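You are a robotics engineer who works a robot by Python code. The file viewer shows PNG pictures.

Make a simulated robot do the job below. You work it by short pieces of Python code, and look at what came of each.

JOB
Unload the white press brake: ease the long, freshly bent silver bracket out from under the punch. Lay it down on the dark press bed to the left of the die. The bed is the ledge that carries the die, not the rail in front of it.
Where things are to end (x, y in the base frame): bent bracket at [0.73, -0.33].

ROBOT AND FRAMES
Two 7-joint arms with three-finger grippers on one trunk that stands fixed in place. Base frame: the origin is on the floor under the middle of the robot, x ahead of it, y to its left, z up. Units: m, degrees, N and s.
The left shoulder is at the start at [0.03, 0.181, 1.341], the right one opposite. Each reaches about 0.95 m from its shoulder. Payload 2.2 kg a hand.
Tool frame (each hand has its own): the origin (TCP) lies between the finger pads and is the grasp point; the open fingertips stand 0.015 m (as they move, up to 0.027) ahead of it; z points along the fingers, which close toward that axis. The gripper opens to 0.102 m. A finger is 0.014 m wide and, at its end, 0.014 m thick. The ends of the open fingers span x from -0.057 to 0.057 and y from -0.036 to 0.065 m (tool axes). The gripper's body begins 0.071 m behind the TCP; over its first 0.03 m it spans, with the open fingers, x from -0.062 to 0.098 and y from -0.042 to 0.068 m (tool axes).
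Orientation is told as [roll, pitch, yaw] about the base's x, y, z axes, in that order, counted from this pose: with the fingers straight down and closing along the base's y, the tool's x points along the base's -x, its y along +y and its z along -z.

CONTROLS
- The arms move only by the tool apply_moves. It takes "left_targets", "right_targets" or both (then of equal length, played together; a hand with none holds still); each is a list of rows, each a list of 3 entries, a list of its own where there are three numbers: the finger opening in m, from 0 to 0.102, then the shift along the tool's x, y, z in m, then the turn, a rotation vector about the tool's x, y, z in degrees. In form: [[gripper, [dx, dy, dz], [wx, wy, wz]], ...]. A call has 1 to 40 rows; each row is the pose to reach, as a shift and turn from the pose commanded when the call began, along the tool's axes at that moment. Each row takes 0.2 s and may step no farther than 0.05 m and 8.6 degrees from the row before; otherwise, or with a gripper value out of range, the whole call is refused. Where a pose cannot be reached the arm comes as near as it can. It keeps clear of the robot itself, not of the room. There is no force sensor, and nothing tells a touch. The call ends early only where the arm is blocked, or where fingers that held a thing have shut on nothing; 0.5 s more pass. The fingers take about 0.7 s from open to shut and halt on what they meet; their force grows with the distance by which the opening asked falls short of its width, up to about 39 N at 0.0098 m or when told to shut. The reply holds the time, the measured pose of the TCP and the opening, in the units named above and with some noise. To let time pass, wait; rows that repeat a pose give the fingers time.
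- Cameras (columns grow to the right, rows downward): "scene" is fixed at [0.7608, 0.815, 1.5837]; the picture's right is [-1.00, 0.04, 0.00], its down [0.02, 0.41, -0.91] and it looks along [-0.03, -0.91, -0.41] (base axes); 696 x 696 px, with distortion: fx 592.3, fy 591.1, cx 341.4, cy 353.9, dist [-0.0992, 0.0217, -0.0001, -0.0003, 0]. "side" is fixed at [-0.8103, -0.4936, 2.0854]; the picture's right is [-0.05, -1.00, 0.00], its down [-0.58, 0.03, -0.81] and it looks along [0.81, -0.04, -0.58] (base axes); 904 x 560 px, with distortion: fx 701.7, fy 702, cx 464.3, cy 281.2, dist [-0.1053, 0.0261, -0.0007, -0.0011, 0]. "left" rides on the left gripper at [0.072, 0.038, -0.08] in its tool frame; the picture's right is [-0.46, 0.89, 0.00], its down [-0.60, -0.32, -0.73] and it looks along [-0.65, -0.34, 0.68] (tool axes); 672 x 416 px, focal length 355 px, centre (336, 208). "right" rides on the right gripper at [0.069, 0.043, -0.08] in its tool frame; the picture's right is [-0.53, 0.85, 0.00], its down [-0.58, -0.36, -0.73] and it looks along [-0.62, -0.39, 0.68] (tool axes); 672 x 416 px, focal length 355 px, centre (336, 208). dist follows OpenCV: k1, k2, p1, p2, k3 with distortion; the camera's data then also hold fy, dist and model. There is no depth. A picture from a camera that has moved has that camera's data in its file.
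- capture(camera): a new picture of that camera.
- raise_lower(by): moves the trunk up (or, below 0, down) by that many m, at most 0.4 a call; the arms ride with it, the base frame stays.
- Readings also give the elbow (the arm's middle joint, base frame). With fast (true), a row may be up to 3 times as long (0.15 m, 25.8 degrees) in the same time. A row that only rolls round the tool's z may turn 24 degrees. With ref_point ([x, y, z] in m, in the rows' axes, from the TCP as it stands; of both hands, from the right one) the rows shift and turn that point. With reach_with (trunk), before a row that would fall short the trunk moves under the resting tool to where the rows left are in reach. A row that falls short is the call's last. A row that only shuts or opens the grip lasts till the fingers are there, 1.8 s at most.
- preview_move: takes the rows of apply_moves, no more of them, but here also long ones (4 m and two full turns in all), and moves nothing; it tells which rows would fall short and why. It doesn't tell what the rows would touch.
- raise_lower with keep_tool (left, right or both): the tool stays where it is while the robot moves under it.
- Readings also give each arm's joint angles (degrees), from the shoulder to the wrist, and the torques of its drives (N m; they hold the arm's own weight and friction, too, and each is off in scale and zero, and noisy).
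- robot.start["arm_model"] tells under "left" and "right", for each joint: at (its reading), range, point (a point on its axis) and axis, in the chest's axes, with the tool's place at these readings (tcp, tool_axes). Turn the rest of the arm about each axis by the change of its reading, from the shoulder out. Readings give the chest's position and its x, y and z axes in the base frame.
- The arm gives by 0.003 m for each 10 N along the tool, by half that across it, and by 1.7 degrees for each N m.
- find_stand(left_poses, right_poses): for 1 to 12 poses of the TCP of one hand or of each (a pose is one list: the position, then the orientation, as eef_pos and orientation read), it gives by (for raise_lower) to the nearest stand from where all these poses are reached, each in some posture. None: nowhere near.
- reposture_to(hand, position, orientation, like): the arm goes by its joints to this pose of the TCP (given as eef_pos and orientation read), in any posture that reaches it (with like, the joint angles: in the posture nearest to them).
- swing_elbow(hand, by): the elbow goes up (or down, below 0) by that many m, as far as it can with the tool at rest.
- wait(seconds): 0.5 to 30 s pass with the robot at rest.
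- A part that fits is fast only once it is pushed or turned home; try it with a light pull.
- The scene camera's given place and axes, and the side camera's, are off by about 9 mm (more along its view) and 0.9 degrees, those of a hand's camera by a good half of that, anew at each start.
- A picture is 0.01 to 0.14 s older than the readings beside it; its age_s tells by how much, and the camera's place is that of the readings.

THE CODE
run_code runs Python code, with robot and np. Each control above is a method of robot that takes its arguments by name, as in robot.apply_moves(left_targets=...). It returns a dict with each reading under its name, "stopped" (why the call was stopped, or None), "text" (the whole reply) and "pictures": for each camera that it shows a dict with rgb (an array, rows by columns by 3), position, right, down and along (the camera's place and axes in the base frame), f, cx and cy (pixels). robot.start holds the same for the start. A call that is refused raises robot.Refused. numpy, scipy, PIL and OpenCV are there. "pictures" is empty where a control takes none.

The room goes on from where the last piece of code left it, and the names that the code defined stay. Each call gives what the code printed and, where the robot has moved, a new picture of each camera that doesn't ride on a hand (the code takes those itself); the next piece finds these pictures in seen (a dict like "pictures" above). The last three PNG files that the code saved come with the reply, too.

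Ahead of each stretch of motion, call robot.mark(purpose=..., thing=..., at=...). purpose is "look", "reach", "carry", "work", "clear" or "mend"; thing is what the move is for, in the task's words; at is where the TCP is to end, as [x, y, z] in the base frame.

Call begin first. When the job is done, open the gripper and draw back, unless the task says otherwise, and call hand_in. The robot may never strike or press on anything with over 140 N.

Request:
begin()

```text
The code runs in /workdir/runs/start0.
time: 0.0
left_eef_pos: [0.4924, -0.0542, 1.4474]
left_orientation: [0.1, 0.2, 0.0]
left_gripper_width: 0.0998
left_joint angles: [-36.0, 36.5, -10.8, 81.4, -16.2, 85.2, 39.1]
left_joint torques: [-5.47, -17.12, -11.52, -7.38, -0.19, 0.02, -0.11]
left_elbow: [0.2127, 0.1583, 1.6708]
right_eef_pos: [0.1676, -0.5872, 1.3674]
right_orientation: [0.0, 0.1, 0.0]
right_gripper_width: 0.0995
right_joint angles: [65.4, -15.2, 10.5, 99.3, -8.9, 67.3, -63.3]
right_joint torques: [-1.01, -13.79, -12.59, -9.29, -0.02, 0.03, 0.04]
right_elbow: [0.0204, -0.2839, 1.6967]
trunk travel left (down, up): [-0.425, 0.115]
chest position: [0.0029, -0.0027, 1.3403]
chest axes: [[1.0, 0.0002, -0.002], [-0.0002, 1.0, 0.0017], [0.002, -0.0017, 1.0]]
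at 0 s; pictures: scene, side
```

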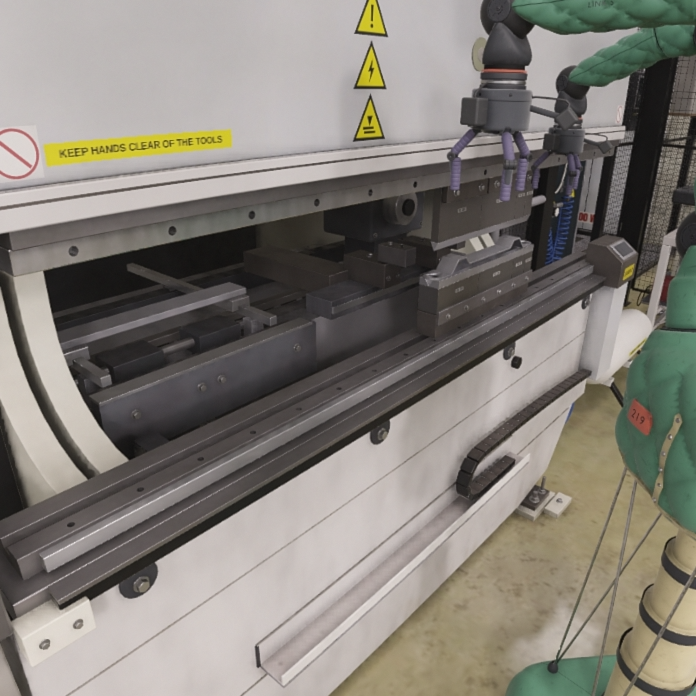

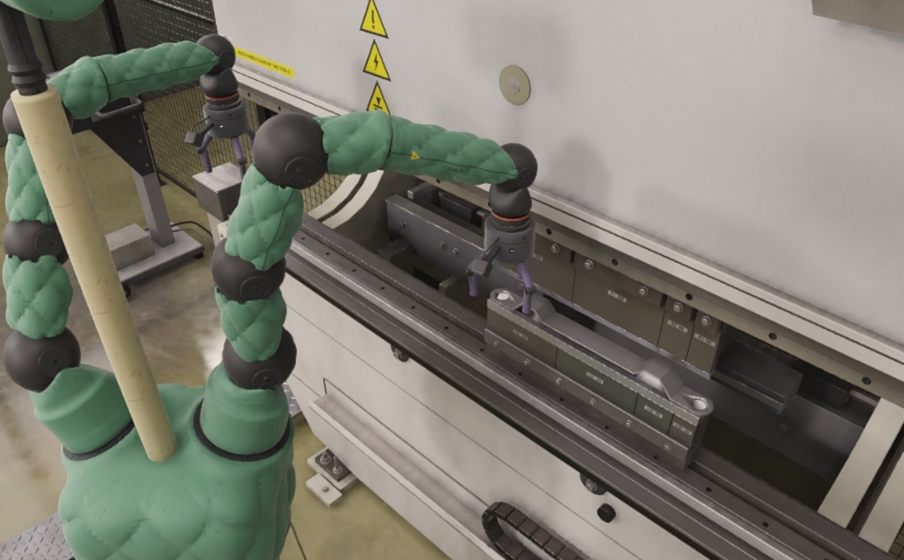

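```python
import cv2, json
from PIL import Image
S=robot.start
print(S.keys())
for k,v in S['pictures'].items():
    print(k,{a:(b if a!='rgb' else b.shape) for a,b in v.items()})
print(json.dumps(S['arm_model'],default=lambda o:o.tolist()))
def crop(p,box,s,name):
    im=Image.fromarray(p['rgb']).crop(box)
    im=im.resize((int(im.width*s),int(im.height*s)),Image.LANCZOS); im.save(name)
crop(S['pictures']['scene'],(380,150,620,370),5,'a.png')
crop(S['pictures']['side'],(450,230,770,490),4,'b.png')
```

```text
dict_keys(['stopped', 'text', 'time', 'left_eef_pos', 'left_orientation', 'left_gripper_width', 'left_joint angles', 'left_joint torques', 'left_elbow', 'right_eef_pos', 'right_orientation', 'right_gripper_width', 'right_joint angles', 'right_joint torques', 'right_elbow', 'trunk travel left (down, up)', 'chest position', 'chest axes', 'pictures', 'arm_model'])
scene {'position': array([0.7608, 0.815 , 1.5837]), 'right': array([-0.9993,  0.0371,  0.    ]), 'down': array([ 0.0153,  0.4134, -0.9104]), 'along': array([-0.0338, -0.9098, -0.4136]), 'f': 592.3, 'cx': 341.4, 'cy': 353.9, 'fy': 591.1, 'dist': array([-0.0992,  0.0217, -0.0001, -0.0003,  0.    ]), 'model': 'radial', 'age_s': 0.045, 'rgb': (696, 696, 3)}
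right {'position': array([ 0.0978, -0.5444,  1.4467]), 'right': array([5.347e-01, 8.450e-01, 5.000e-04]), 'down': array([ 0.5769, -0.3654,  0.7305]), 'along': array([ 0.6175, -0.3903, -0.6829]), 'f': 354.7, 'cx': 336.0, 'cy': 208.0, 'age_s': 0.038, 'rgb': (416, 672, 3)}
left {'position': array([ 0.4217, -0.0151,  1.5277]), 'right': array([4.642e-01, 8.858e-01, 4.000e-04]), 'down': array([ 0.6046, -0.3173,  0.7306]), 'along': array([ 0.6472, -0.3389, -0.6828]), 'f': 354.7, 'cx': 336.0, 'cy': 208.0, 'age_s': 0.05, 'rgb': (416, 672, 3)}
side {'position': array([-0.8103, -0.4936,  2.0854]), 'right': array([-0.0462, -0.9989,  0.    ]), 'down': array([-0.5798,  0.0268, -0.8143]), 'along': array([ 0.8134, -0.0376, -0.5805]), 'f': 701.7, 'cx': 464.3, 'cy': 281.2, 'fy': 702.0, 'dist': array([-0.1053,  0.0261, -0.0007, -0.0011,  0.    ]), 'model': 'radial', 'age_s': 0.04, 'rgb': (560, 904, 3)}
{"left": {"at": [-36.01, 36.48, -10.83, 81.42, -16.17, 85.17, 39.11], "range": [[-129.0, 129.0], [-84.0, 118.0], [-26.0, 95.0], [2.0, 147.0], [-164.0, 164.0], [-115.0, 115.0], [-172.0, 172.0]], "point": [[0.0276, 0.1258, -0.1562], [0.0273, 0.1835, 0.0011], [0.117, 0.1739, 0.1651], [0.21, 0.1628, 0.3316], [0.3045, 0.0996, 0.3591], [0.4863, -0.0482, 0.3402], [0.4865, -0.0483, 0.2702]], "axis": [[-0.0019, 0.3445, 0.9388], [0.5885, 0.7594, -0.2775], [0.5885, 0.7594, -0.2775], [0.5885, 0.7594, -0.2775], [-0.7735, 0.6287, 0.0804], [0.6308, 0.776, 0.0], [-0.0029, 0.0024, 1.0]], "slides": [false, false, false, false, false, false, false], "tcp": [0.4869, -0.0487, 0.1117], "tool_axes": [[-1.0, 0.0, -0.0029], [0.0, 1.0, -0.0023], [0.0029, -0.0024, -1.0]]}, "right": {"at": [65.43, -15.25, 10.48, 99.27, -8.86, 67.32, -63.33], "range": [[-129.0, 129.0], [-84.0, 118.0], [-26.0, 95.0], [2.0, 147.0], [-164.0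, 164.0], [-115.0, 115.0], [-172.0, 172.0]], "point": [[0.0276, -0.1218, -0.1557], [0.0273, -0.179, 0.0017], [0.0065, -0.1985, 0.1867], [0.0154, -0.2824, 0.3581], [0.0625, -0.3892, 0.3505], [0.1601, -0.5831, 0.2607], [0.1603, -0.5833, 0.1907]], "axis": [[0.0019, 0.3413, -0.94], [0.9092, 0.3908, 0.1437], [0.9092, 0.3908, 0.1437], [0.9092, 0.3908, 0.1437], [0.4152, -0.8254, -0.3824], [0.8936, 0.4488, 0.0015], [0.0029, -0.0025, -1.0]], "slides": [false, false, false, false, false, false, false], "tcp": [0.1608, -0.5837, 0.0322], "tool_axes": [[-1.0, 0.0, -0.0029], [0.0, 1.0, -0.0025], [0.0029, -0.0025, -1.0]]}}
at 0 s; pictures: a.png, b.png
```

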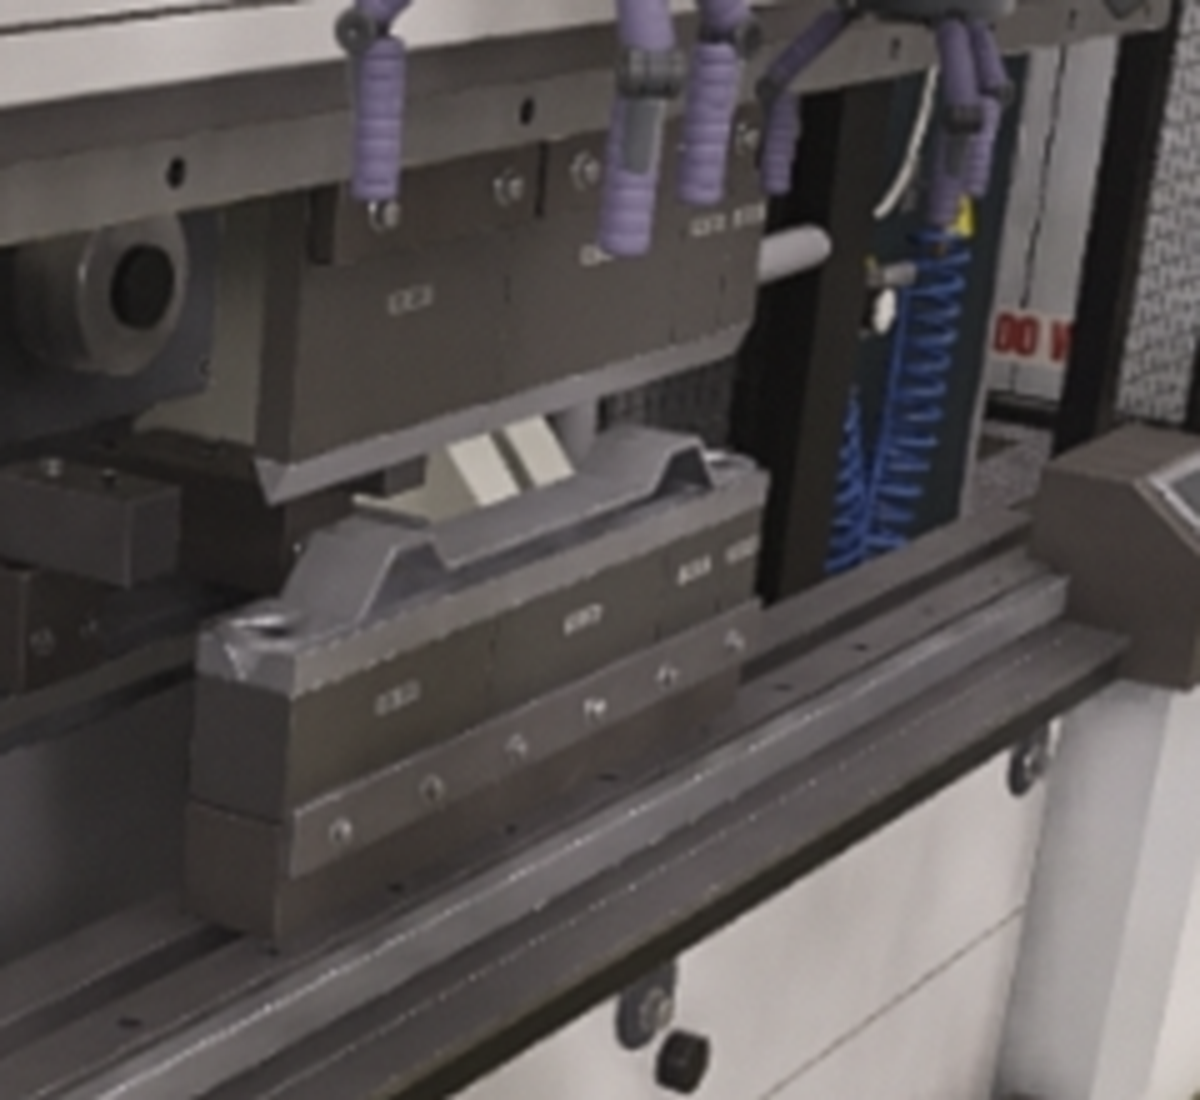

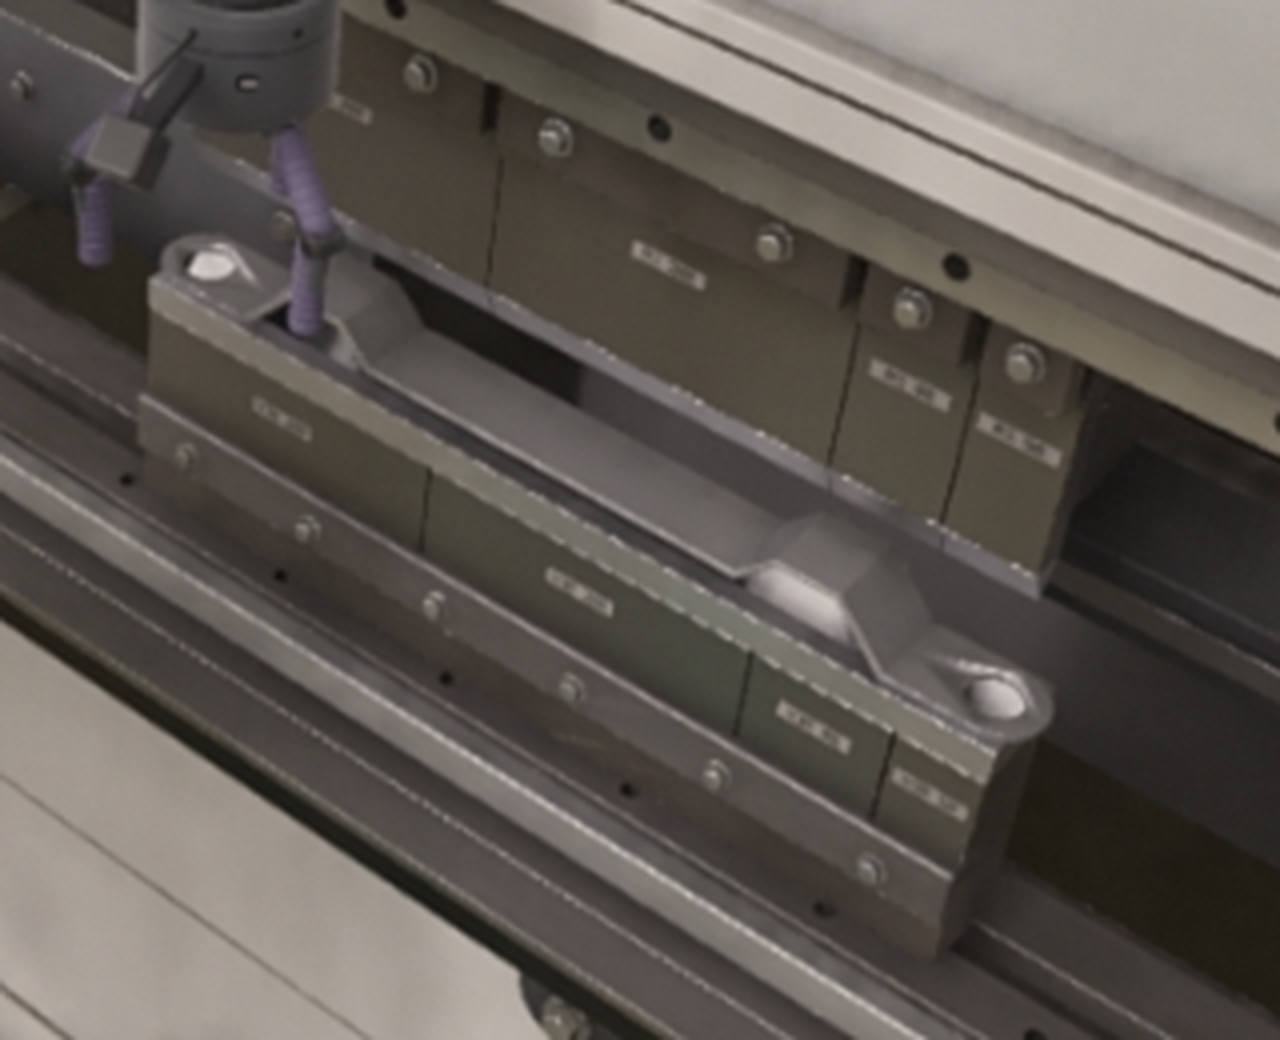

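```python
crop(S['pictures']['left'],(0,0,672,416),2,'a.png')
crop(S['pictures']['right'],(0,0,672,416),2,'b.png')
```

```text
at 0 s; pictures: a.png, b.png
```

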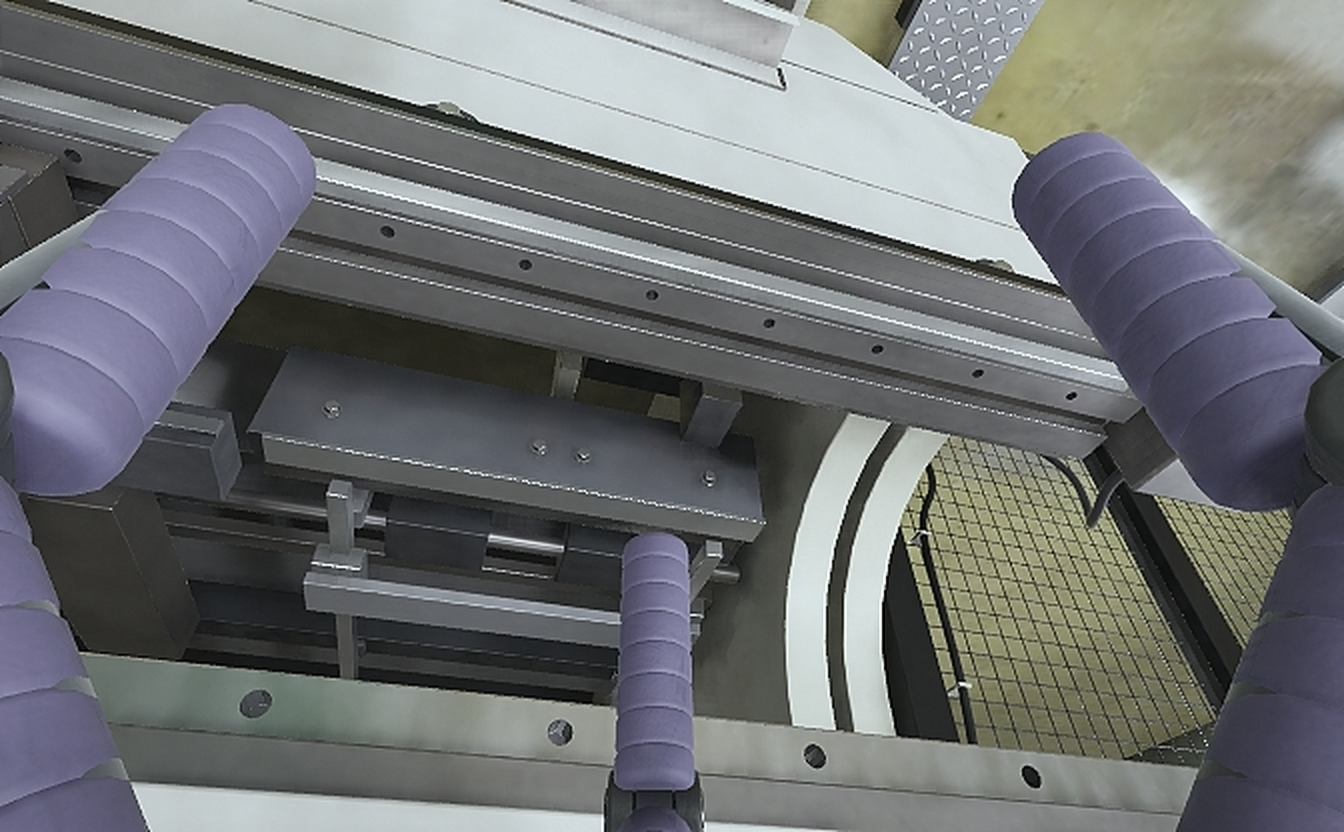

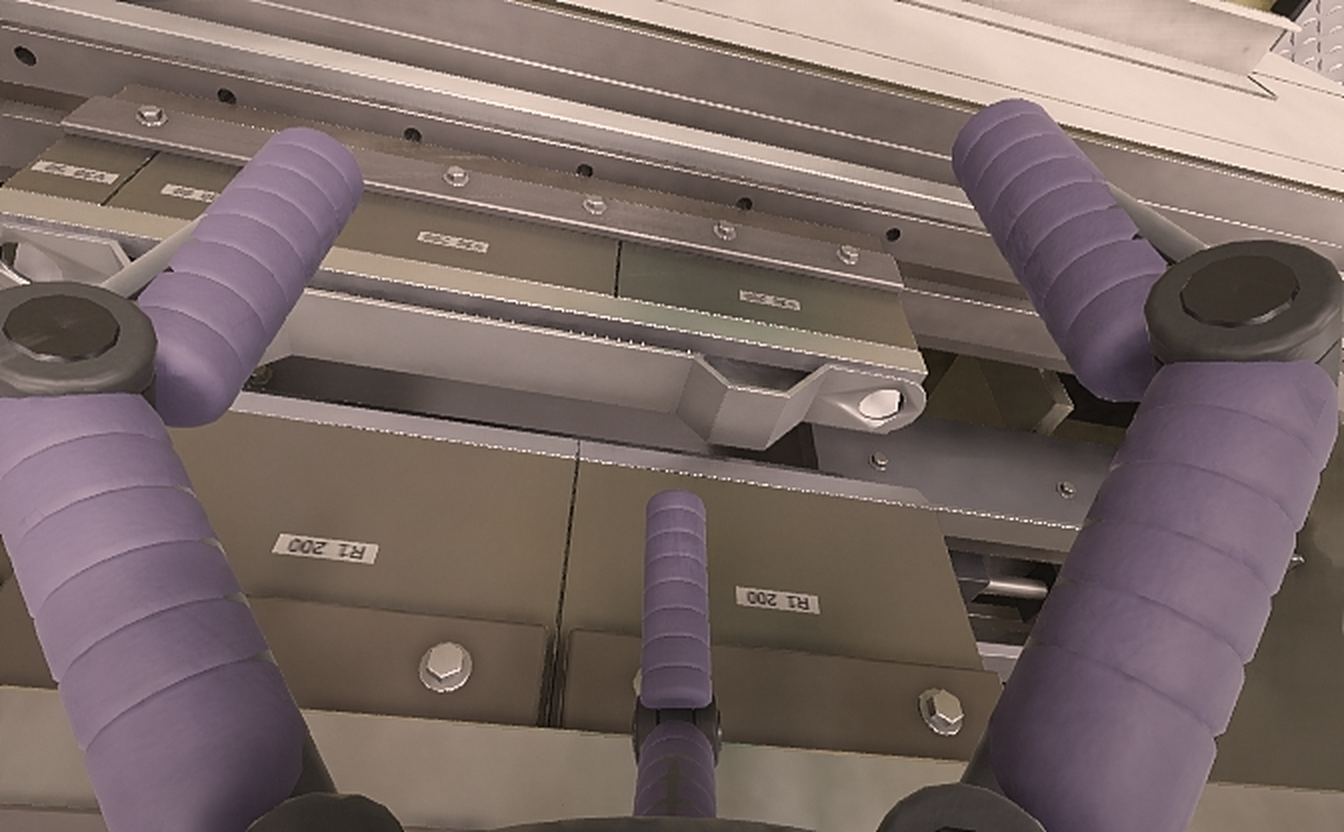

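```python
from scipy.spatial.transform import Rotation as Rot
from scipy.optimize import least_squares
np.set_printoptions(precision=4,suppress=True,linewidth=160)
def camd(p):
    R=np.array([p['right'],p['down'],p['along']],float)
    U,_,V=np.linalg.svd(R); R=U@V
    return dict(R=R,t=np.array(p['position'],float),K=np.array([[p['f'],0,p['cx']],[0,p.get('fy',p['f']),p['cy']],[0,0,1.]]),d=np.array(p.get('dist',np.zeros(5)),float),rgb=p['rgb'])
def proj(c,X):
    X=np.atleast_2d(X).astype(float); Y=(X-c['t'])@c['R'].T
    x=Y[:,0]/Y[:,2]; y=Y[:,1]/Y[:,2]; r2=x*x+y*y; k1,k2,p1,p2,k3=c['d']
    f=1+k1*r2+k2*r2*r2+k3*r2**3
    xd=x*f+2*p1*x*y+p2*(r2+2*x*x); yd=y*f+p1*(r2+2*y*y)+2*p2*x*y
    return np.c_[c['K'][0,0]*xd+c['K'][0,2],c['K'][1,1]*yd+c['K'][1,2]]
def ray(c,uv):
    n=cv2.undistortPointsIter(np.array([[uv]],float),c['K'],c['d'],None,None,(3,50,1e-9))[0,0]
    d=c['R'].T@np.array([n[0],n[1],1]); return d/np.linalg.norm(d)
def tri(obs):
    A=np.zeros((3,3));b=np.zeros(3)
    for c,uv in obs:
        d=ray(c,uv);M=np.eye(3)-np.outer(d,d);A+=M;b+=M@c['t']
    X=np.linalg.solve(A,b)
    r=least_squares(lambda X:np.concatenate([proj(c,X)[0]-uv for c,uv in obs]),X)
    return r.x,r.fun
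C={k:camd(v) for k,v in S['pictures'].items()}
sd=lambda u,v:np.array([450+u/4,230+v/4]); sc=lambda u,v:np.array([380+u/5,150+v/5]); h2=lambda u,v:np.array([u/2,v/2])
O={}
for i,(a,b,c) in enumerate(zip([(185,456),(305,530),(433,605),(571,689),(715,775),(868,869)],[(341,831),(432,788),(516,745),(595,708),(667,675),(735,641)],[(849,253),(724,230),(595,204),(456,176),None,(151,115)])):
    O['D%d'%i]={'side':sd(*a),'scene':sc(*b)}
    if c:O['D%d'%i]['right']=h2(*c)
for i,(a,b,c) in enumerate(zip([(127,480),(280,575),(446,678),(627,789),(823,908),(1035,1036)],[None,(396,888),(510,828),(607,778),None,None],[(893,235),(745,204),(585,171),(413,135),(227,96),(25,56)])):
    O['H%d'%i]={'side':sd(*a),'right':h2(*c)}
    if b:O['H%d'%i]['scene']=sc(*b)
for k,o in O.items():
    print(k,*tri([(C[n],uv) for n,uv in o.items()]))
crop(S['pictures']['scene'],(0,260,460,620),3,'a.png')
crop(S['pictures']['side'],(230,130,560,400),4,'b.png')
crop(S['pictures']['scene'],(0,100,696,330),2.2,'c.png')
```

```text
D0 [ 0.4139 -0.6023  1.025 ] [-9.3927  2.596   6.4089  5.9804 -4.4011  8.193 ]
D1 [ 0.3505 -0.6678  1.0227] [-8.1853  2.4913  6.0867  6.3183 -4.0188  7.6309]
D2 [ 0.2867 -0.7317  1.0219] [-7.8775  2.8238  6.1149  6.9946 -3.9744  7.7377]
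D3 [ 0.2222 -0.7973  1.019 ] [-7.3164  2.9228  5.8447  7.5382 -3.8324  7.5329]
D4 [ 0.1647 -0.8784  1.0258] [ 1.0651 -2.4339  2.3864  3.1684]
D5 [ 0.0921 -0.9271  1.0161] [-5.5746  3.2063  6.1183  7.9776 -2.8648  6.9988]
H0 [ 0.413  -0.5683  1.0159] [-9.6015  0.2952 -5.0394  2.1437]
H1 [ 0.3693 -0.658   0.9715] [-8.1047  2.3831 -4.1215  7.4751  5.7073  5.2429]
H2 [ 0.2834 -0.7435  0.9702] [-7.3502  2.3639 -3.973   7.1957  5.5652  5.9486]
H3 [ 0.1985 -0.8308  0.9657] [-6.4944  2.8859 -3.4886  7.363   5.9669  6.5277]
H4 [ 0.1106 -0.9181  0.9578] [-5.8926  5.6833 -2.3495  4.9066]
H5 [ 0.0237 -1.005   0.9581] [-5.0992  5.4569 -1.9278  4.5809]
at 0 s; pictures: a.png, b.png, c.png
```

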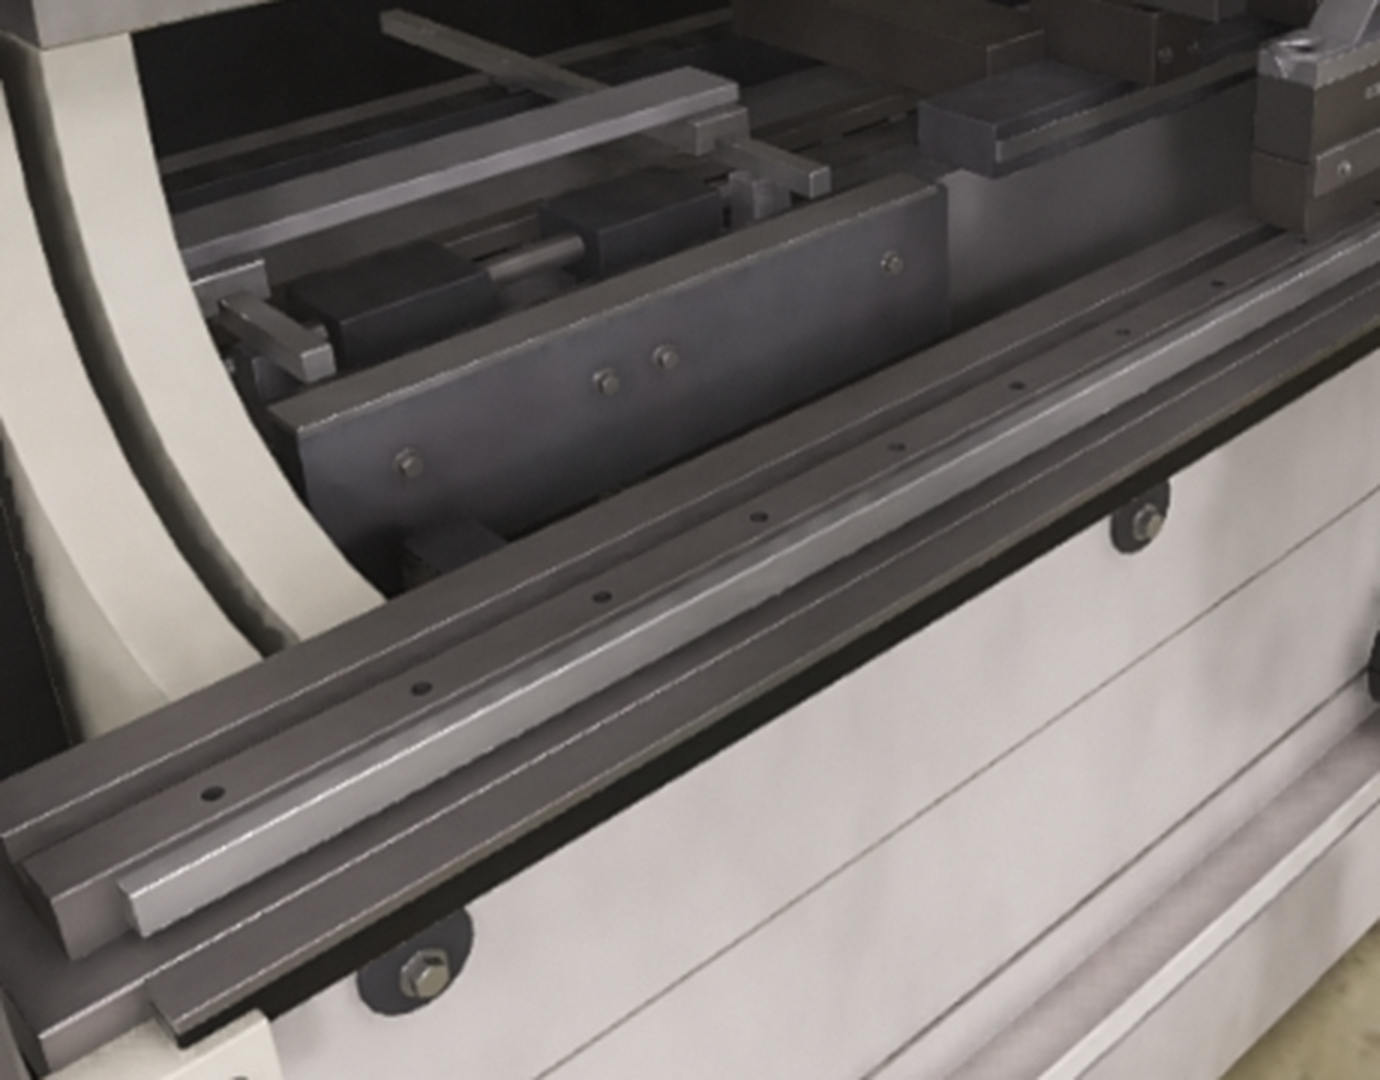

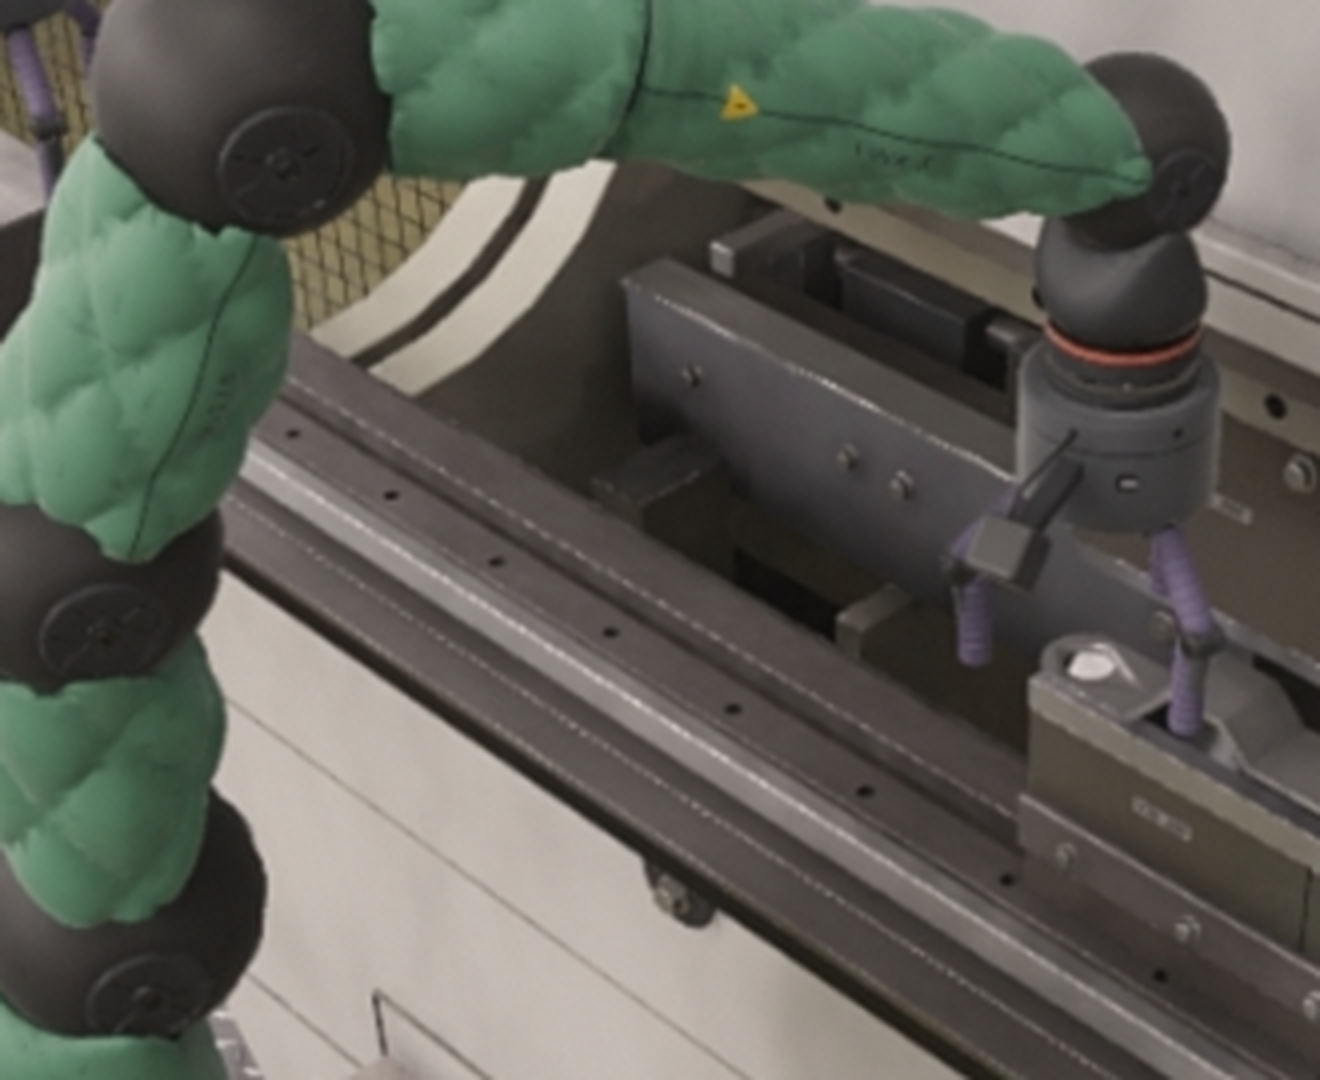

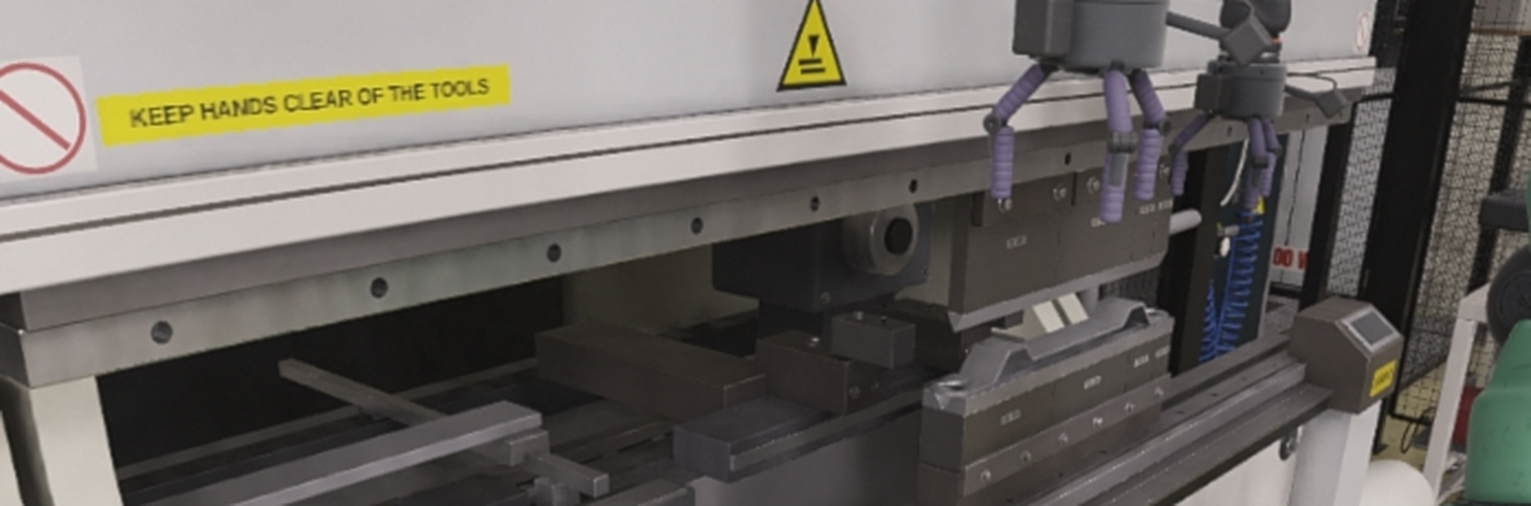

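```python
sa=lambda u,v:np.array([u/3,260+v/3]); sb=lambda u,v:np.array([230+u/4,130+v/4]); scc=lambda u,v:np.array([u/2.2,100+v/2.2])
scH=[(1217,284),(1123,332),(1017,386),(897,447),(759,517),(601,597),(421,688),(212,794)]
sdH=[(865,791),(733,709),(611,632),(497,561),(391,495),(292,434),None,None]
lH=[None,(388,231),(525,265),(652,295),(769,323),(877,349),(978,373),(1071,396)]
for i in range(8):
    o={'scene':sa(*scH[i])}
    if sdH[i]:o['side']=sb(*sdH[i])
    if lH[i]:o['left']=h2(*lH[i])
    O['H%d'%(-i-1)]=o
O['H0']['left']=h2(72,156)
for i,(a,b,c,d) in enumerate(zip([(408,463),(606,383),(665,357),(891,263)],[(693,376),(848,459),(902,486),(1162,627)],[(709,478),(583,456),(539,447),(332,409)],[None,None,(1066,489),(879,461)])):
    O['G%d'%i]={'scene':sa(*a),'side':sb(*b),'left':h2(*c)}
    if d:O['G%d'%i]['right']=h2(*d)
for i,(a,b) in enumerate(zip([(161,331),(378,287),(553,253),(697,225)],[(1031,776),(815,756),(560,732),(256,704)])):
    O['U%d'%i]={'scene':scc(*a),'left':h2(*b)}
O['P1']={'scene':sc(511,187),'side':sd(419,73),'right':h2(942,713)}
O['P2']={'scene':sc(587,170),'side':sd(554,137),'right':h2(445,665)}
O['L0']={'scene':sc(410,300),'right':h2(777,600)}
O['L1']={'side':sd(668,265),'right':h2(325,549)}
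O['L2']={'side':sd(281,419),'right':h2(769,300),'scene':sc(397,697)}
O['L3']={'side':sd(579,592),'right':h2(453,242),'scene':sc(584,619)}
for k,o in O.items():
    print(k,*tri([(C[n],uv) for n,uv in o.items()]))
```

```text
D0 [ 0.4139 -0.6023  1.025 ] [-9.3927  2.596   6.4089  5.9804 -4.4011  8.193 ]
D1 [ 0.3505 -0.6678  1.0227] [-8.1853  2.4913  6.0867  6.3183 -4.0188  7.6309]
D2 [ 0.2867 -0.7317  1.0219] [-7.8775  2.8238  6.1149  6.9946 -3.9744  7.7377]
D3 [ 0.2222 -0.7973  1.019 ] [-7.3164  2.9228  5.8447  7.5382 -3.8324  7.5329]
D4 [ 0.1647 -0.8784  1.0258] [ 1.0651 -2.4339  2.3864  3.1684]
D5 [ 0.0921 -0.9271  1.0161] [-5.5746  3.2063  6.1183  7.9776 -2.8648  6.9988]
H0 [ 0.44   -0.5704  0.9842] [-9.4548  2.8787 -4.3457  4.0609 -0.3148 -0.3137]
H1 [ 0.3693 -0.658   0.9715] [-8.1047  2.3831 -4.1215  7.4751  5.7073  5.2429]
H2 [ 0.2834 -0.7435  0.9702] [-7.3502  2.3639 -3.973   7.1957  5.5652  5.9486]
H3 [ 0.1985 -0.8308  0.9657] [-6.4944  2.8859 -3.4886  7.363   5.9669  6.5277]
H4 [ 0.1106 -0.9181  0.9578] [-5.8926  5.6833 -2.3495  4.9066]
H5 [ 0.0237 -1.005   0.9581] [-5.0992  5.4569 -1.9278  4.5809]
H-1 [ 0.5512 -0.512   0.9742] [ 0.3639  0.5002  0.2424 -0.5735]
H-2 [ 0.6277 -0.4199  0.9681] [ 4.3733  3.7203 -3.0407  4.0624 -1.0136  7.8076]
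H-3 [ 0.7166 -0.3334  0.9679] [ 3.1083  3.9444 -4.189   3.9401 -2.1683  7.9454]
H-4 [ 0.8039 -0.2454  0.9689] [ 2.3667  4.0886 -5.6319  3.7115 -3.4391  8.2513]
H-5 [ 0.8909 -0.1577  0.97  ] [ 2.0078  3.9147 -6.8534  3.4844 -4.3323  8.4849]
H-6 [ 0.9774 -0.0704  0.971 ] [ 1.8502  3.607  -7.8119  3.2307 -4.8887  8.6469]
H-7 [1.0558 0.0283 0.9794] [3.5424 4.1748 0.1657 7.2356]
H-8 [1.1418 0.114  0.9796] [3.1074 3.8718 0.1403 7.3306]
G0 [ 1.1903 -0.3705  0.89  ] [ 0.567   3.5347 -4.11    1.711  -4.4494  6.5689]
G1 [ 1.0593 -0.5015  0.8888] [ 0.7812  3.2918 -2.552   1.623  -2.7628  5.5689]
G2 [ 1.0048 -0.5253  0.8961] [ 3.9333  4.7227 -8.0878  2.2331  0.9181  3.6251 -5.7041  7.0389]
G3 [ 0.8149 -0.7117  0.8964] [ 5.1907  4.6231 -6.6448  1.3791  2.6764  2.5481 -6.472   6.7308]
U0 [ 1.1283 -0.0503  1.3546] [ 2.1753  8.0533 -0.3163  8.3498]
U1 [ 1.0118 -0.1959  1.3477] [ 2.233   8.0787 -0.253   7.092 ]
U2 [ 0.8911 -0.3594  1.338 ] [ 2.3362  8.0939 -0.2     6.0715]
U3 [ 0.7606 -0.5495  1.3255] [ 2.5368  8.2558 -0.1579  5.3256]
P1 [ 0.378  -0.6188  1.347 ] [ -4.6885   8.4965 -55.3251 -12.702  -20.8551   3.7865]
P2 [ 0.2862 -0.7745  1.3262] [-1.4238 10.1709 -4.4853  3.8414 -1.8524  4.3492]
L0 [ 0.3897 -0.6691  1.2802] [ 3.8292  9.0311 -0.103   3.6201]
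L1 [ 0.2554 -0.8379  1.2653] [-1.0372  5.8585  0.3734  2.8513]
L2 [ 0.3798 -0.6535  1.0785] [-8.8783  2.896  -4.209   7.6918  5.3588  6.7786]
L3 [ 0.2379 -0.7993  1.0726] [-7.0714  3.4908 -3.5184  7.18    4.5655  7.637 ]
at 0 s; pictures: none, as the robot has not moved
```

```python
O['P1']={'scene':sc(511,187),'side':sd(419,73)}
O['P0']={'scene':sc(384,213),'right':h2(942,713)}
R0=np.diag([-1.,1,-1])
def Rof(o): return Rot.from_euler('xyz',o,degrees=True).as_matrix()@R0
def oof(R): return Rot.from_matrix(R@R0.T).as_euler('xyz',degrees=True)
def adj(c,p):
    c=dict(c); c['t']=c['t']+c['R'].T@p[:3]; c['R']=Rot.from_rotvec(p[3:]).as_matrix()@c['R']; return c
tips=np.array([[0,.057,.015],[.0494,-.0285,.015],[-.0494,-.0285,.015]])
for h in ['left','right']:
    P=np.array(S[h+'_eef_pos'])+tips@Rof(S[h+'_orientation']).T
    for n in ['scene','side',h]: print(h,n,proj(C[n],P).round(1).tolist())
crop(S['pictures']['scene'],(430,60,610,220),7,'a.png')
crop(S['pictures']['side'],(450,130,560,330),6,'b.png')
crop(S['pictures']['side'],(170,20,280,200),6,'c.png')
```

```text
left scene [[512.9, 208.6], [527.4, 198.3], [464.0, 198.0]]
left side [[193.9, 178.8], [229.5, 188.9], [240.3, 167.0]]
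left left [[500.8, 97.8], [161.4, 85.0], [327.1, 259.8]]
right scene [[576.1, 200.9], [581.5, 194.9], [542.7, 194.5]]
right side [[459.4, 297.8], [511.1, 313.8], [505.6, 280.1]]
right right [[507.4, 90.3], [168.7, 103.0], [343.3, 263.3]]
at 0 s; pictures: a.png, b.png, c.png
```

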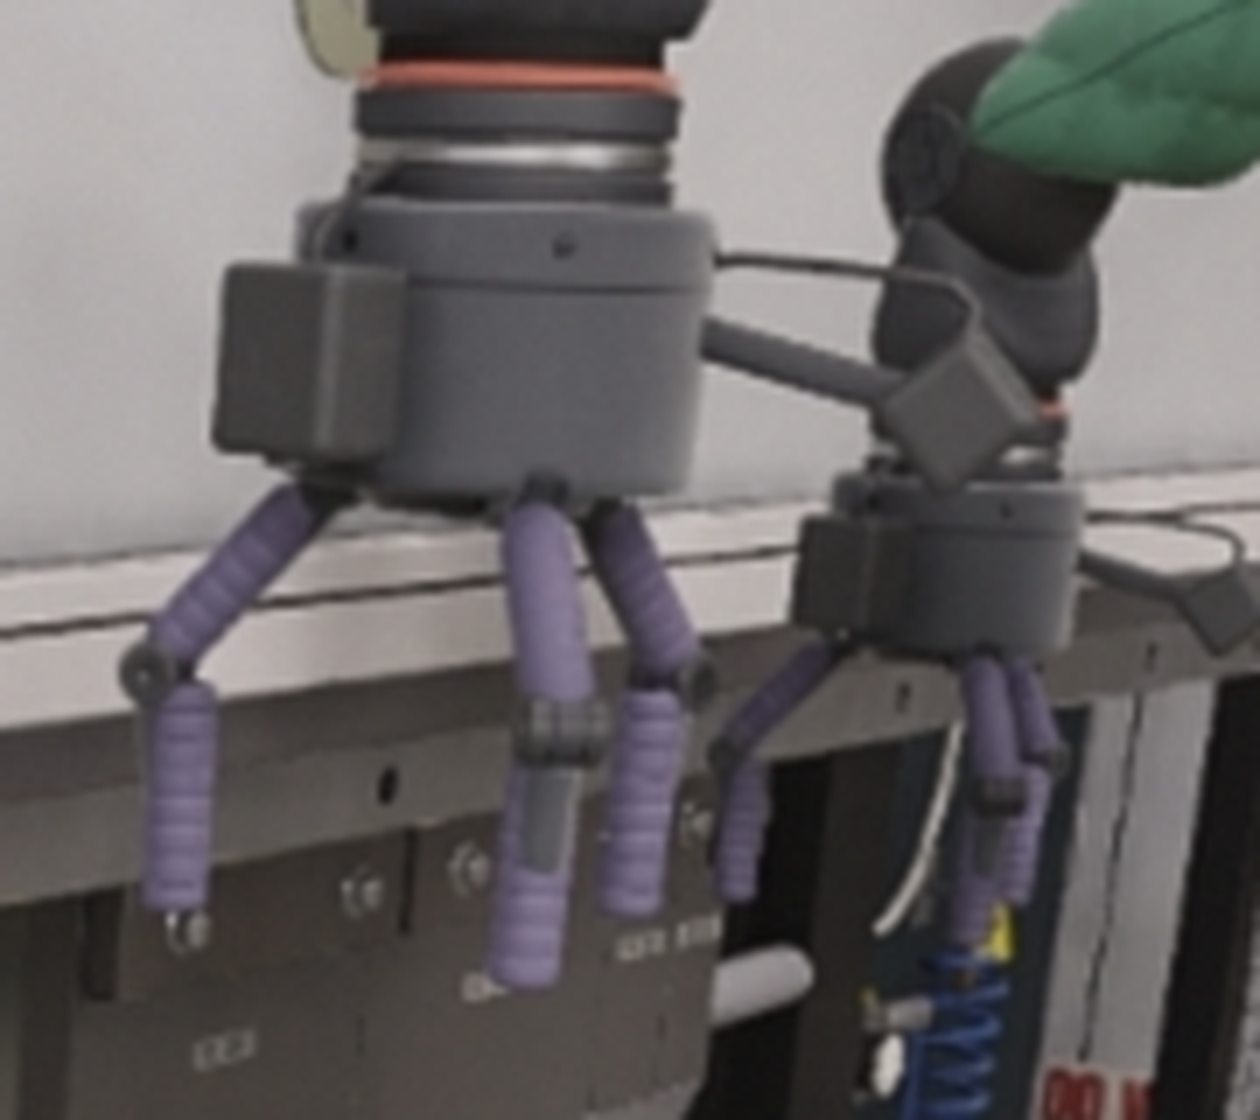

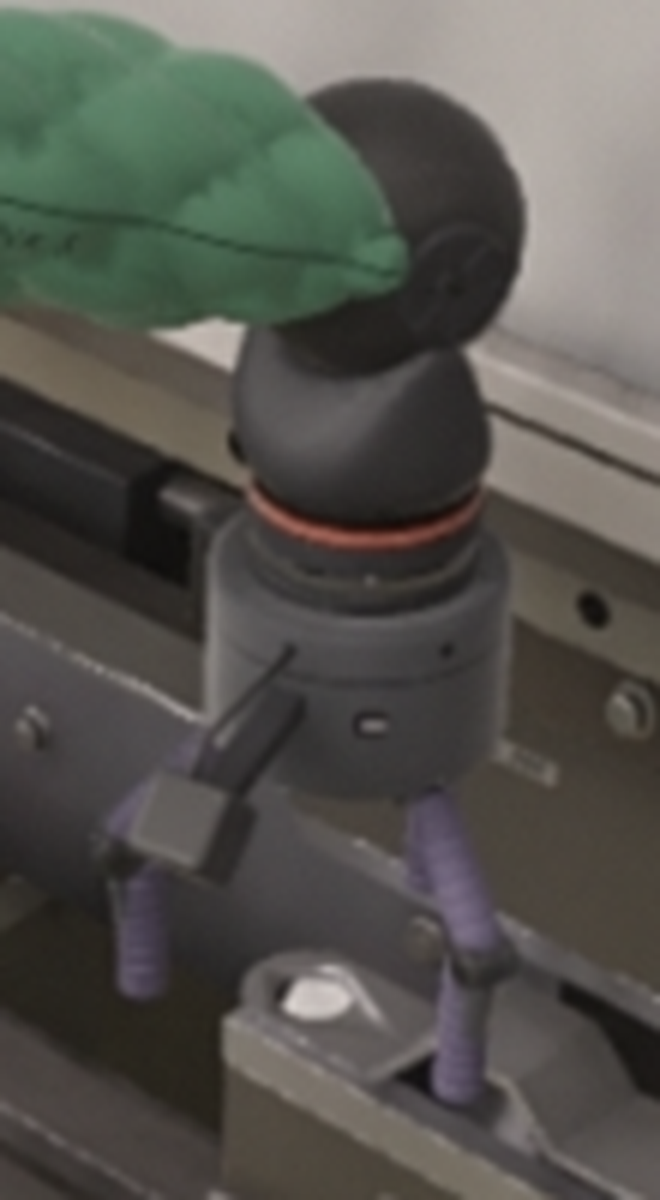

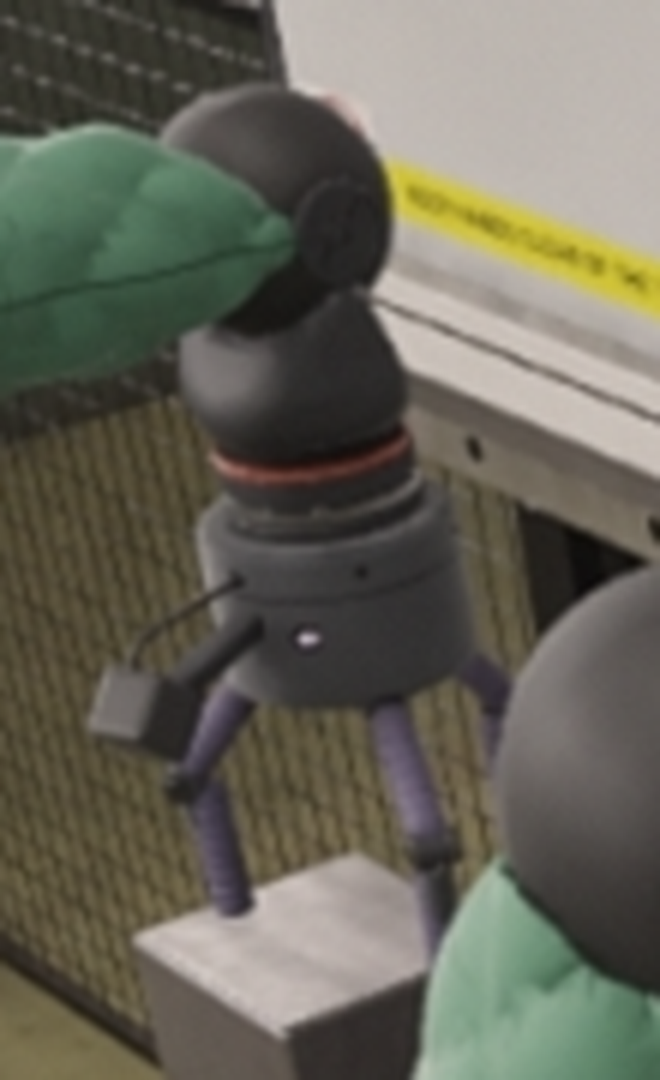

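```python
s7=lambda u,v:np.array([430+u/7,60+v/7]); s6=lambda u,v:np.array([450+u/6,130+v/6]); s6b=lambda u,v:np.array([170+u/6,20+v/6])
TP={h:np.array(S[h+'_eef_pos'])+np.r_[tips,[[0,0,-.2285]]]@Rof(S[h+'_orientation']).T for h in ['left','right']}
KN=[('scene',TP['left'][0],s7(526,978)),('scene',TP['left'][1],s7(633,906)),('scene',TP['left'][2],s7(176,902)),
('scene',TP['right'][0],s7(968,940)),('scene',TP['right'][1],s7(1015,898)),('scene',TP['right'][2],s7(738,894)),
('side',TP['right'][0],s6(141,987)),('side',TP['right'][1],s6(459,1092)),('side',TP['left'][0],s6b(233,905)),
('side',TP['right'][3],s6(385,215)),('side',TP['left'][3],s6b(278,203))]
names=['scene','side','left','right']
grp=lambda n:n.split('_')[0]
def BA(verbose=True):
    keys=list(O)
    X0=np.array([tri([(C[n],uv) for n,uv in O[k].items()])[0] for k in keys])
    def un(x):
        cp={n:x[6*i:6*i+6] for i,n in enumerate(names)}
        return cp,{n:adj(C[n],cp[grp(n)]) for n in C},x[24:29],dict(zip(keys,x[29:].reshape(-1,3)))
    def res(x):
        cp,cs,m,X=un(x); r=[]
        for n in names:
            s=1 if n in('scene','side') else .55
            r+=list(cp[n][:3]/(np.array([.005,.005,.008])*s))+list(cp[n][3:]/(np.radians(.6)*s))
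        for k in keys:
            for n,uv in O[k].items(): r+=list((proj(cs[n],X[k])[0]-uv)/.4)
            if k[0]=='H':
                i=int(k[1:]); r+=list((X[k]-(m[:3]-i*m[4]*np.array([np.cos(m[3]),np.sin(m[3]),0])))/.0003)
        for n,P,uv in KN: r+=list((proj(cs[n],P)[0]-uv)/1.)
        return np.array(r)
    r=least_squares(res,np.r_[np.zeros(24),.45,-.58,.97,.79,.123,X0.ravel()],loss='soft_l1',x_scale='jac')
    cp,cs,m,X=un(r.x)
    if verbose:
        for n in names: print(n,cp[n][:3],np.degrees(cp[n][3:]))
        print(m,np.degrees(m[3]))
        for k in keys: print(k,X[k],np.concatenate([proj(cs[n],X[k])[0]-uv for n,uv in O[k].items()]).round(1))
        print([(proj(cs[n],P)[0]-uv).round(1).tolist() for n,P,uv in KN])
    return cp,cs,m,X
cp,CS,m,X=BA()
```

```text
scene [0.0024 0.0082 0.0137] [ 0.2544 -0.8691  0.2468]
side [-0.0002  0.0019  0.0092] [0.1985 1.2301 0.9154]
left [-0.0002  0.0007  0.009 ] [-0.1131 -0.3528 -0.5037]
right [ 0.0039  0.0039 -0.0037] [ 0.2453 -0.044   0.2152]
[ 0.4492 -0.56    0.9781  0.7881  0.1193] 45.15616289469156
D0 [ 0.4092 -0.5898  1.0299] [-0.4  0.   0.4  0.4 -0.1  0.4]
D1 [ 0.3462 -0.6545  1.0297] [ 0.4 -0.1  0.3  0.2  0.1  0. ]
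D2 [ 0.2828 -0.7168  1.0315] [ 0.  -0.   0.5  0.3  0.   0.2]
D3 [ 0.2196 -0.7808  1.0307] [-0.1 -0.2  0.2  0.6 -0.1  0.1]
D4 [ 0.1566 -0.8441  1.0313] [ 0.  -0.1  0.1  0.1]
D5 [ 0.0934 -0.907   1.0311] [-0.  -0.3 -0.1  0.7 -0.1 -0.1]
H0 [ 0.449  -0.5602  0.9781] [ 0.1 -0.2  0.1 -0.1  2.1 -0. ]
H1 [ 0.365  -0.6445  0.978 ] [ 0.3 -0.1  0.  -0.  -0.3 -0.4]
H2 [ 0.2809 -0.7292  0.9781] [ 0.5 -0.   0.1 -0.  -0.8  0.1]
H3 [ 0.1968 -0.8137  0.978 ] [ 0.3  0.   0.   0.1 -0.1 -0.2]
H4 [ 0.1126 -0.8983  0.978 ] [ 0.   0.3 -0.1  0.4]
H5 [ 0.0287 -0.9831  0.9782] [-0.3  0.5 -0.  -0.3]
H-1 [ 0.5334 -0.4754  0.978 ] [ 0.4 -0.4 -0.1 -0.2]
H-2 [ 0.6175 -0.3909  0.978 ] [ 0.4 -0.4 -0.1 -0.2  0.3  0. ]
H-3 [ 0.7017 -0.3063  0.978 ] [ 0.3 -0.4 -0.2 -0.1  0.3 -0.4]
H-4 [ 0.7858 -0.2216  0.978 ] [ 0.1 -0.2 -0.1 -0.1 -0.1 -0.3]
H-5 [ 0.87   -0.137   0.9781] [ 0.1 -0.2 -0.  -0.1 -0.3 -0.3]
H-6 [ 0.9541 -0.0523  0.9781] [ 0.1 -0.1  0.2 -0.2 -0.2 -0.3]
H-7 [1.0381 0.0322 0.9781] [-0.5  0.1 -0.5 -0.2]
H-8 [1.1222 0.1167 0.9781] [-0.9  0.1 -0.2 -0.4]
G0 [ 1.1502 -0.3333  0.9047] [-0.2 -0.1 -0.4  0.2 -0.4 -0. ]
G1 [ 1.0249 -0.4607  0.904 ] [-0.3 -0.7 -0.1  0.2 -0.  -0.5]
G2 [ 0.9829 -0.5027  0.9042] [-0.1 -0.2  0.2  0.7  0.  -0.   0.2  0. ]
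G3 [ 0.7999 -0.6852  0.9053] [ 0.1 -0.2  0.1 -0.1  0.3 -0.  -0.1 -0.2]
U0 [ 1.1083 -0.0481  1.3482] [ 0.1  1.1 -0.   1.8]
U1 [ 0.9929 -0.1888  1.3409] [ 0.1  2.7 -0.   0.7]
U2 [ 0.8732 -0.3445  1.3321] [ 0.1  3.6 -0.   0.4]
U3 [ 0.7446 -0.5207  1.3211] [ 0.1  4.6 -0.   0.3]
P1 [ 0.3267 -0.6905  1.3418] [-0.2 -0.3 -0.1  0.3]
P2 [ 0.2702 -0.747   1.342 ] [-0.1 -0.1 -0.   0.4  0.   0.1]
L0 [ 0.3813 -0.6603  1.2896] [-0.1 -0.3  0.  -0.1]
L1 [ 0.2396 -0.8016  1.2905] [ 0.  -0.1 -0.  -0. ]
L2 [ 0.3741 -0.6401  1.086 ] [0.1 0.  0.1 0.1 0.1 0.1]
L3 [ 0.2338 -0.7813  1.0861] [-0.  -0.1 -0.  -0.2 -0.3 -0.2]
P0 [ 0.4117 -0.6055  1.3426] [-0.1 -0.7  0.  -0.1]
[[0.2, -1.0], [-0.5, -0.2], [0.7, -0.5], [0.0, 0.6], [-1.3, 0.9], [-0.6, 0.7], [0.8, -0.1], [-0.3, -0.6], [1.6, 0.5], [-1.4, 0.6], [-0.8, -0.2]]
at 0 s; pictures: none, as the robot has not moved
```

```python
scU=[(161,331),(378,287),(553,253),(697,225),(814,203)]; lU=[(1031,776),(815,756),(560,732),(256,704)]
for sh in(-1,1):
    for i in range(4):
        if 0<=i+sh<5: print(sh,*tri([(CS['scene'],scc(*scU[i+sh])),(CS['left'],h2(*lU[i]))]))
for i in range(4): O.pop('U%d'%i)
cp,CS,m,X=BA(False); print(m,np.degrees(m[3]))
crop(S['pictures']['right'],(300,130,480,260),8,'a.png')
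crop(S['pictures']['side'],(620,340,730,430),12,'b.png')
crop(S['pictures']['scene'],(410,220,545,310),10,'c.png')
```

```text
-1 [ 1.1896 -0.2498  1.2876] [ 1.5437  5.4211 -0.0764  5.8464]
-1 [ 1.0581 -0.4786  1.2649] [ 2.0087  6.7306 -0.0621  6.1886]
-1 [ 0.9103 -0.7752  1.2305] [ 2.6082  8.1027 -0.0396  6.4333]
1 [ 0.9582 -0.0402  1.3824] [-0.6252 -2.2866  0.0254 -1.9111]
1 [ 0.8543 -0.1466  1.3828] [-0.694  -2.4411  0.0186 -1.714 ]
1 [ 0.7487 -0.2535  1.3834] [-0.6609 -2.1843  0.01   -1.292 ]
1 [ 0.6442 -0.3623  1.3834] [-0.6534 -1.9763  0.0038 -0.9932]
[ 0.4524 -0.5609  0.9738  0.7859  0.1197] 45.02739266683153
at 0 s; pictures: a.png, b.png, c.png
```

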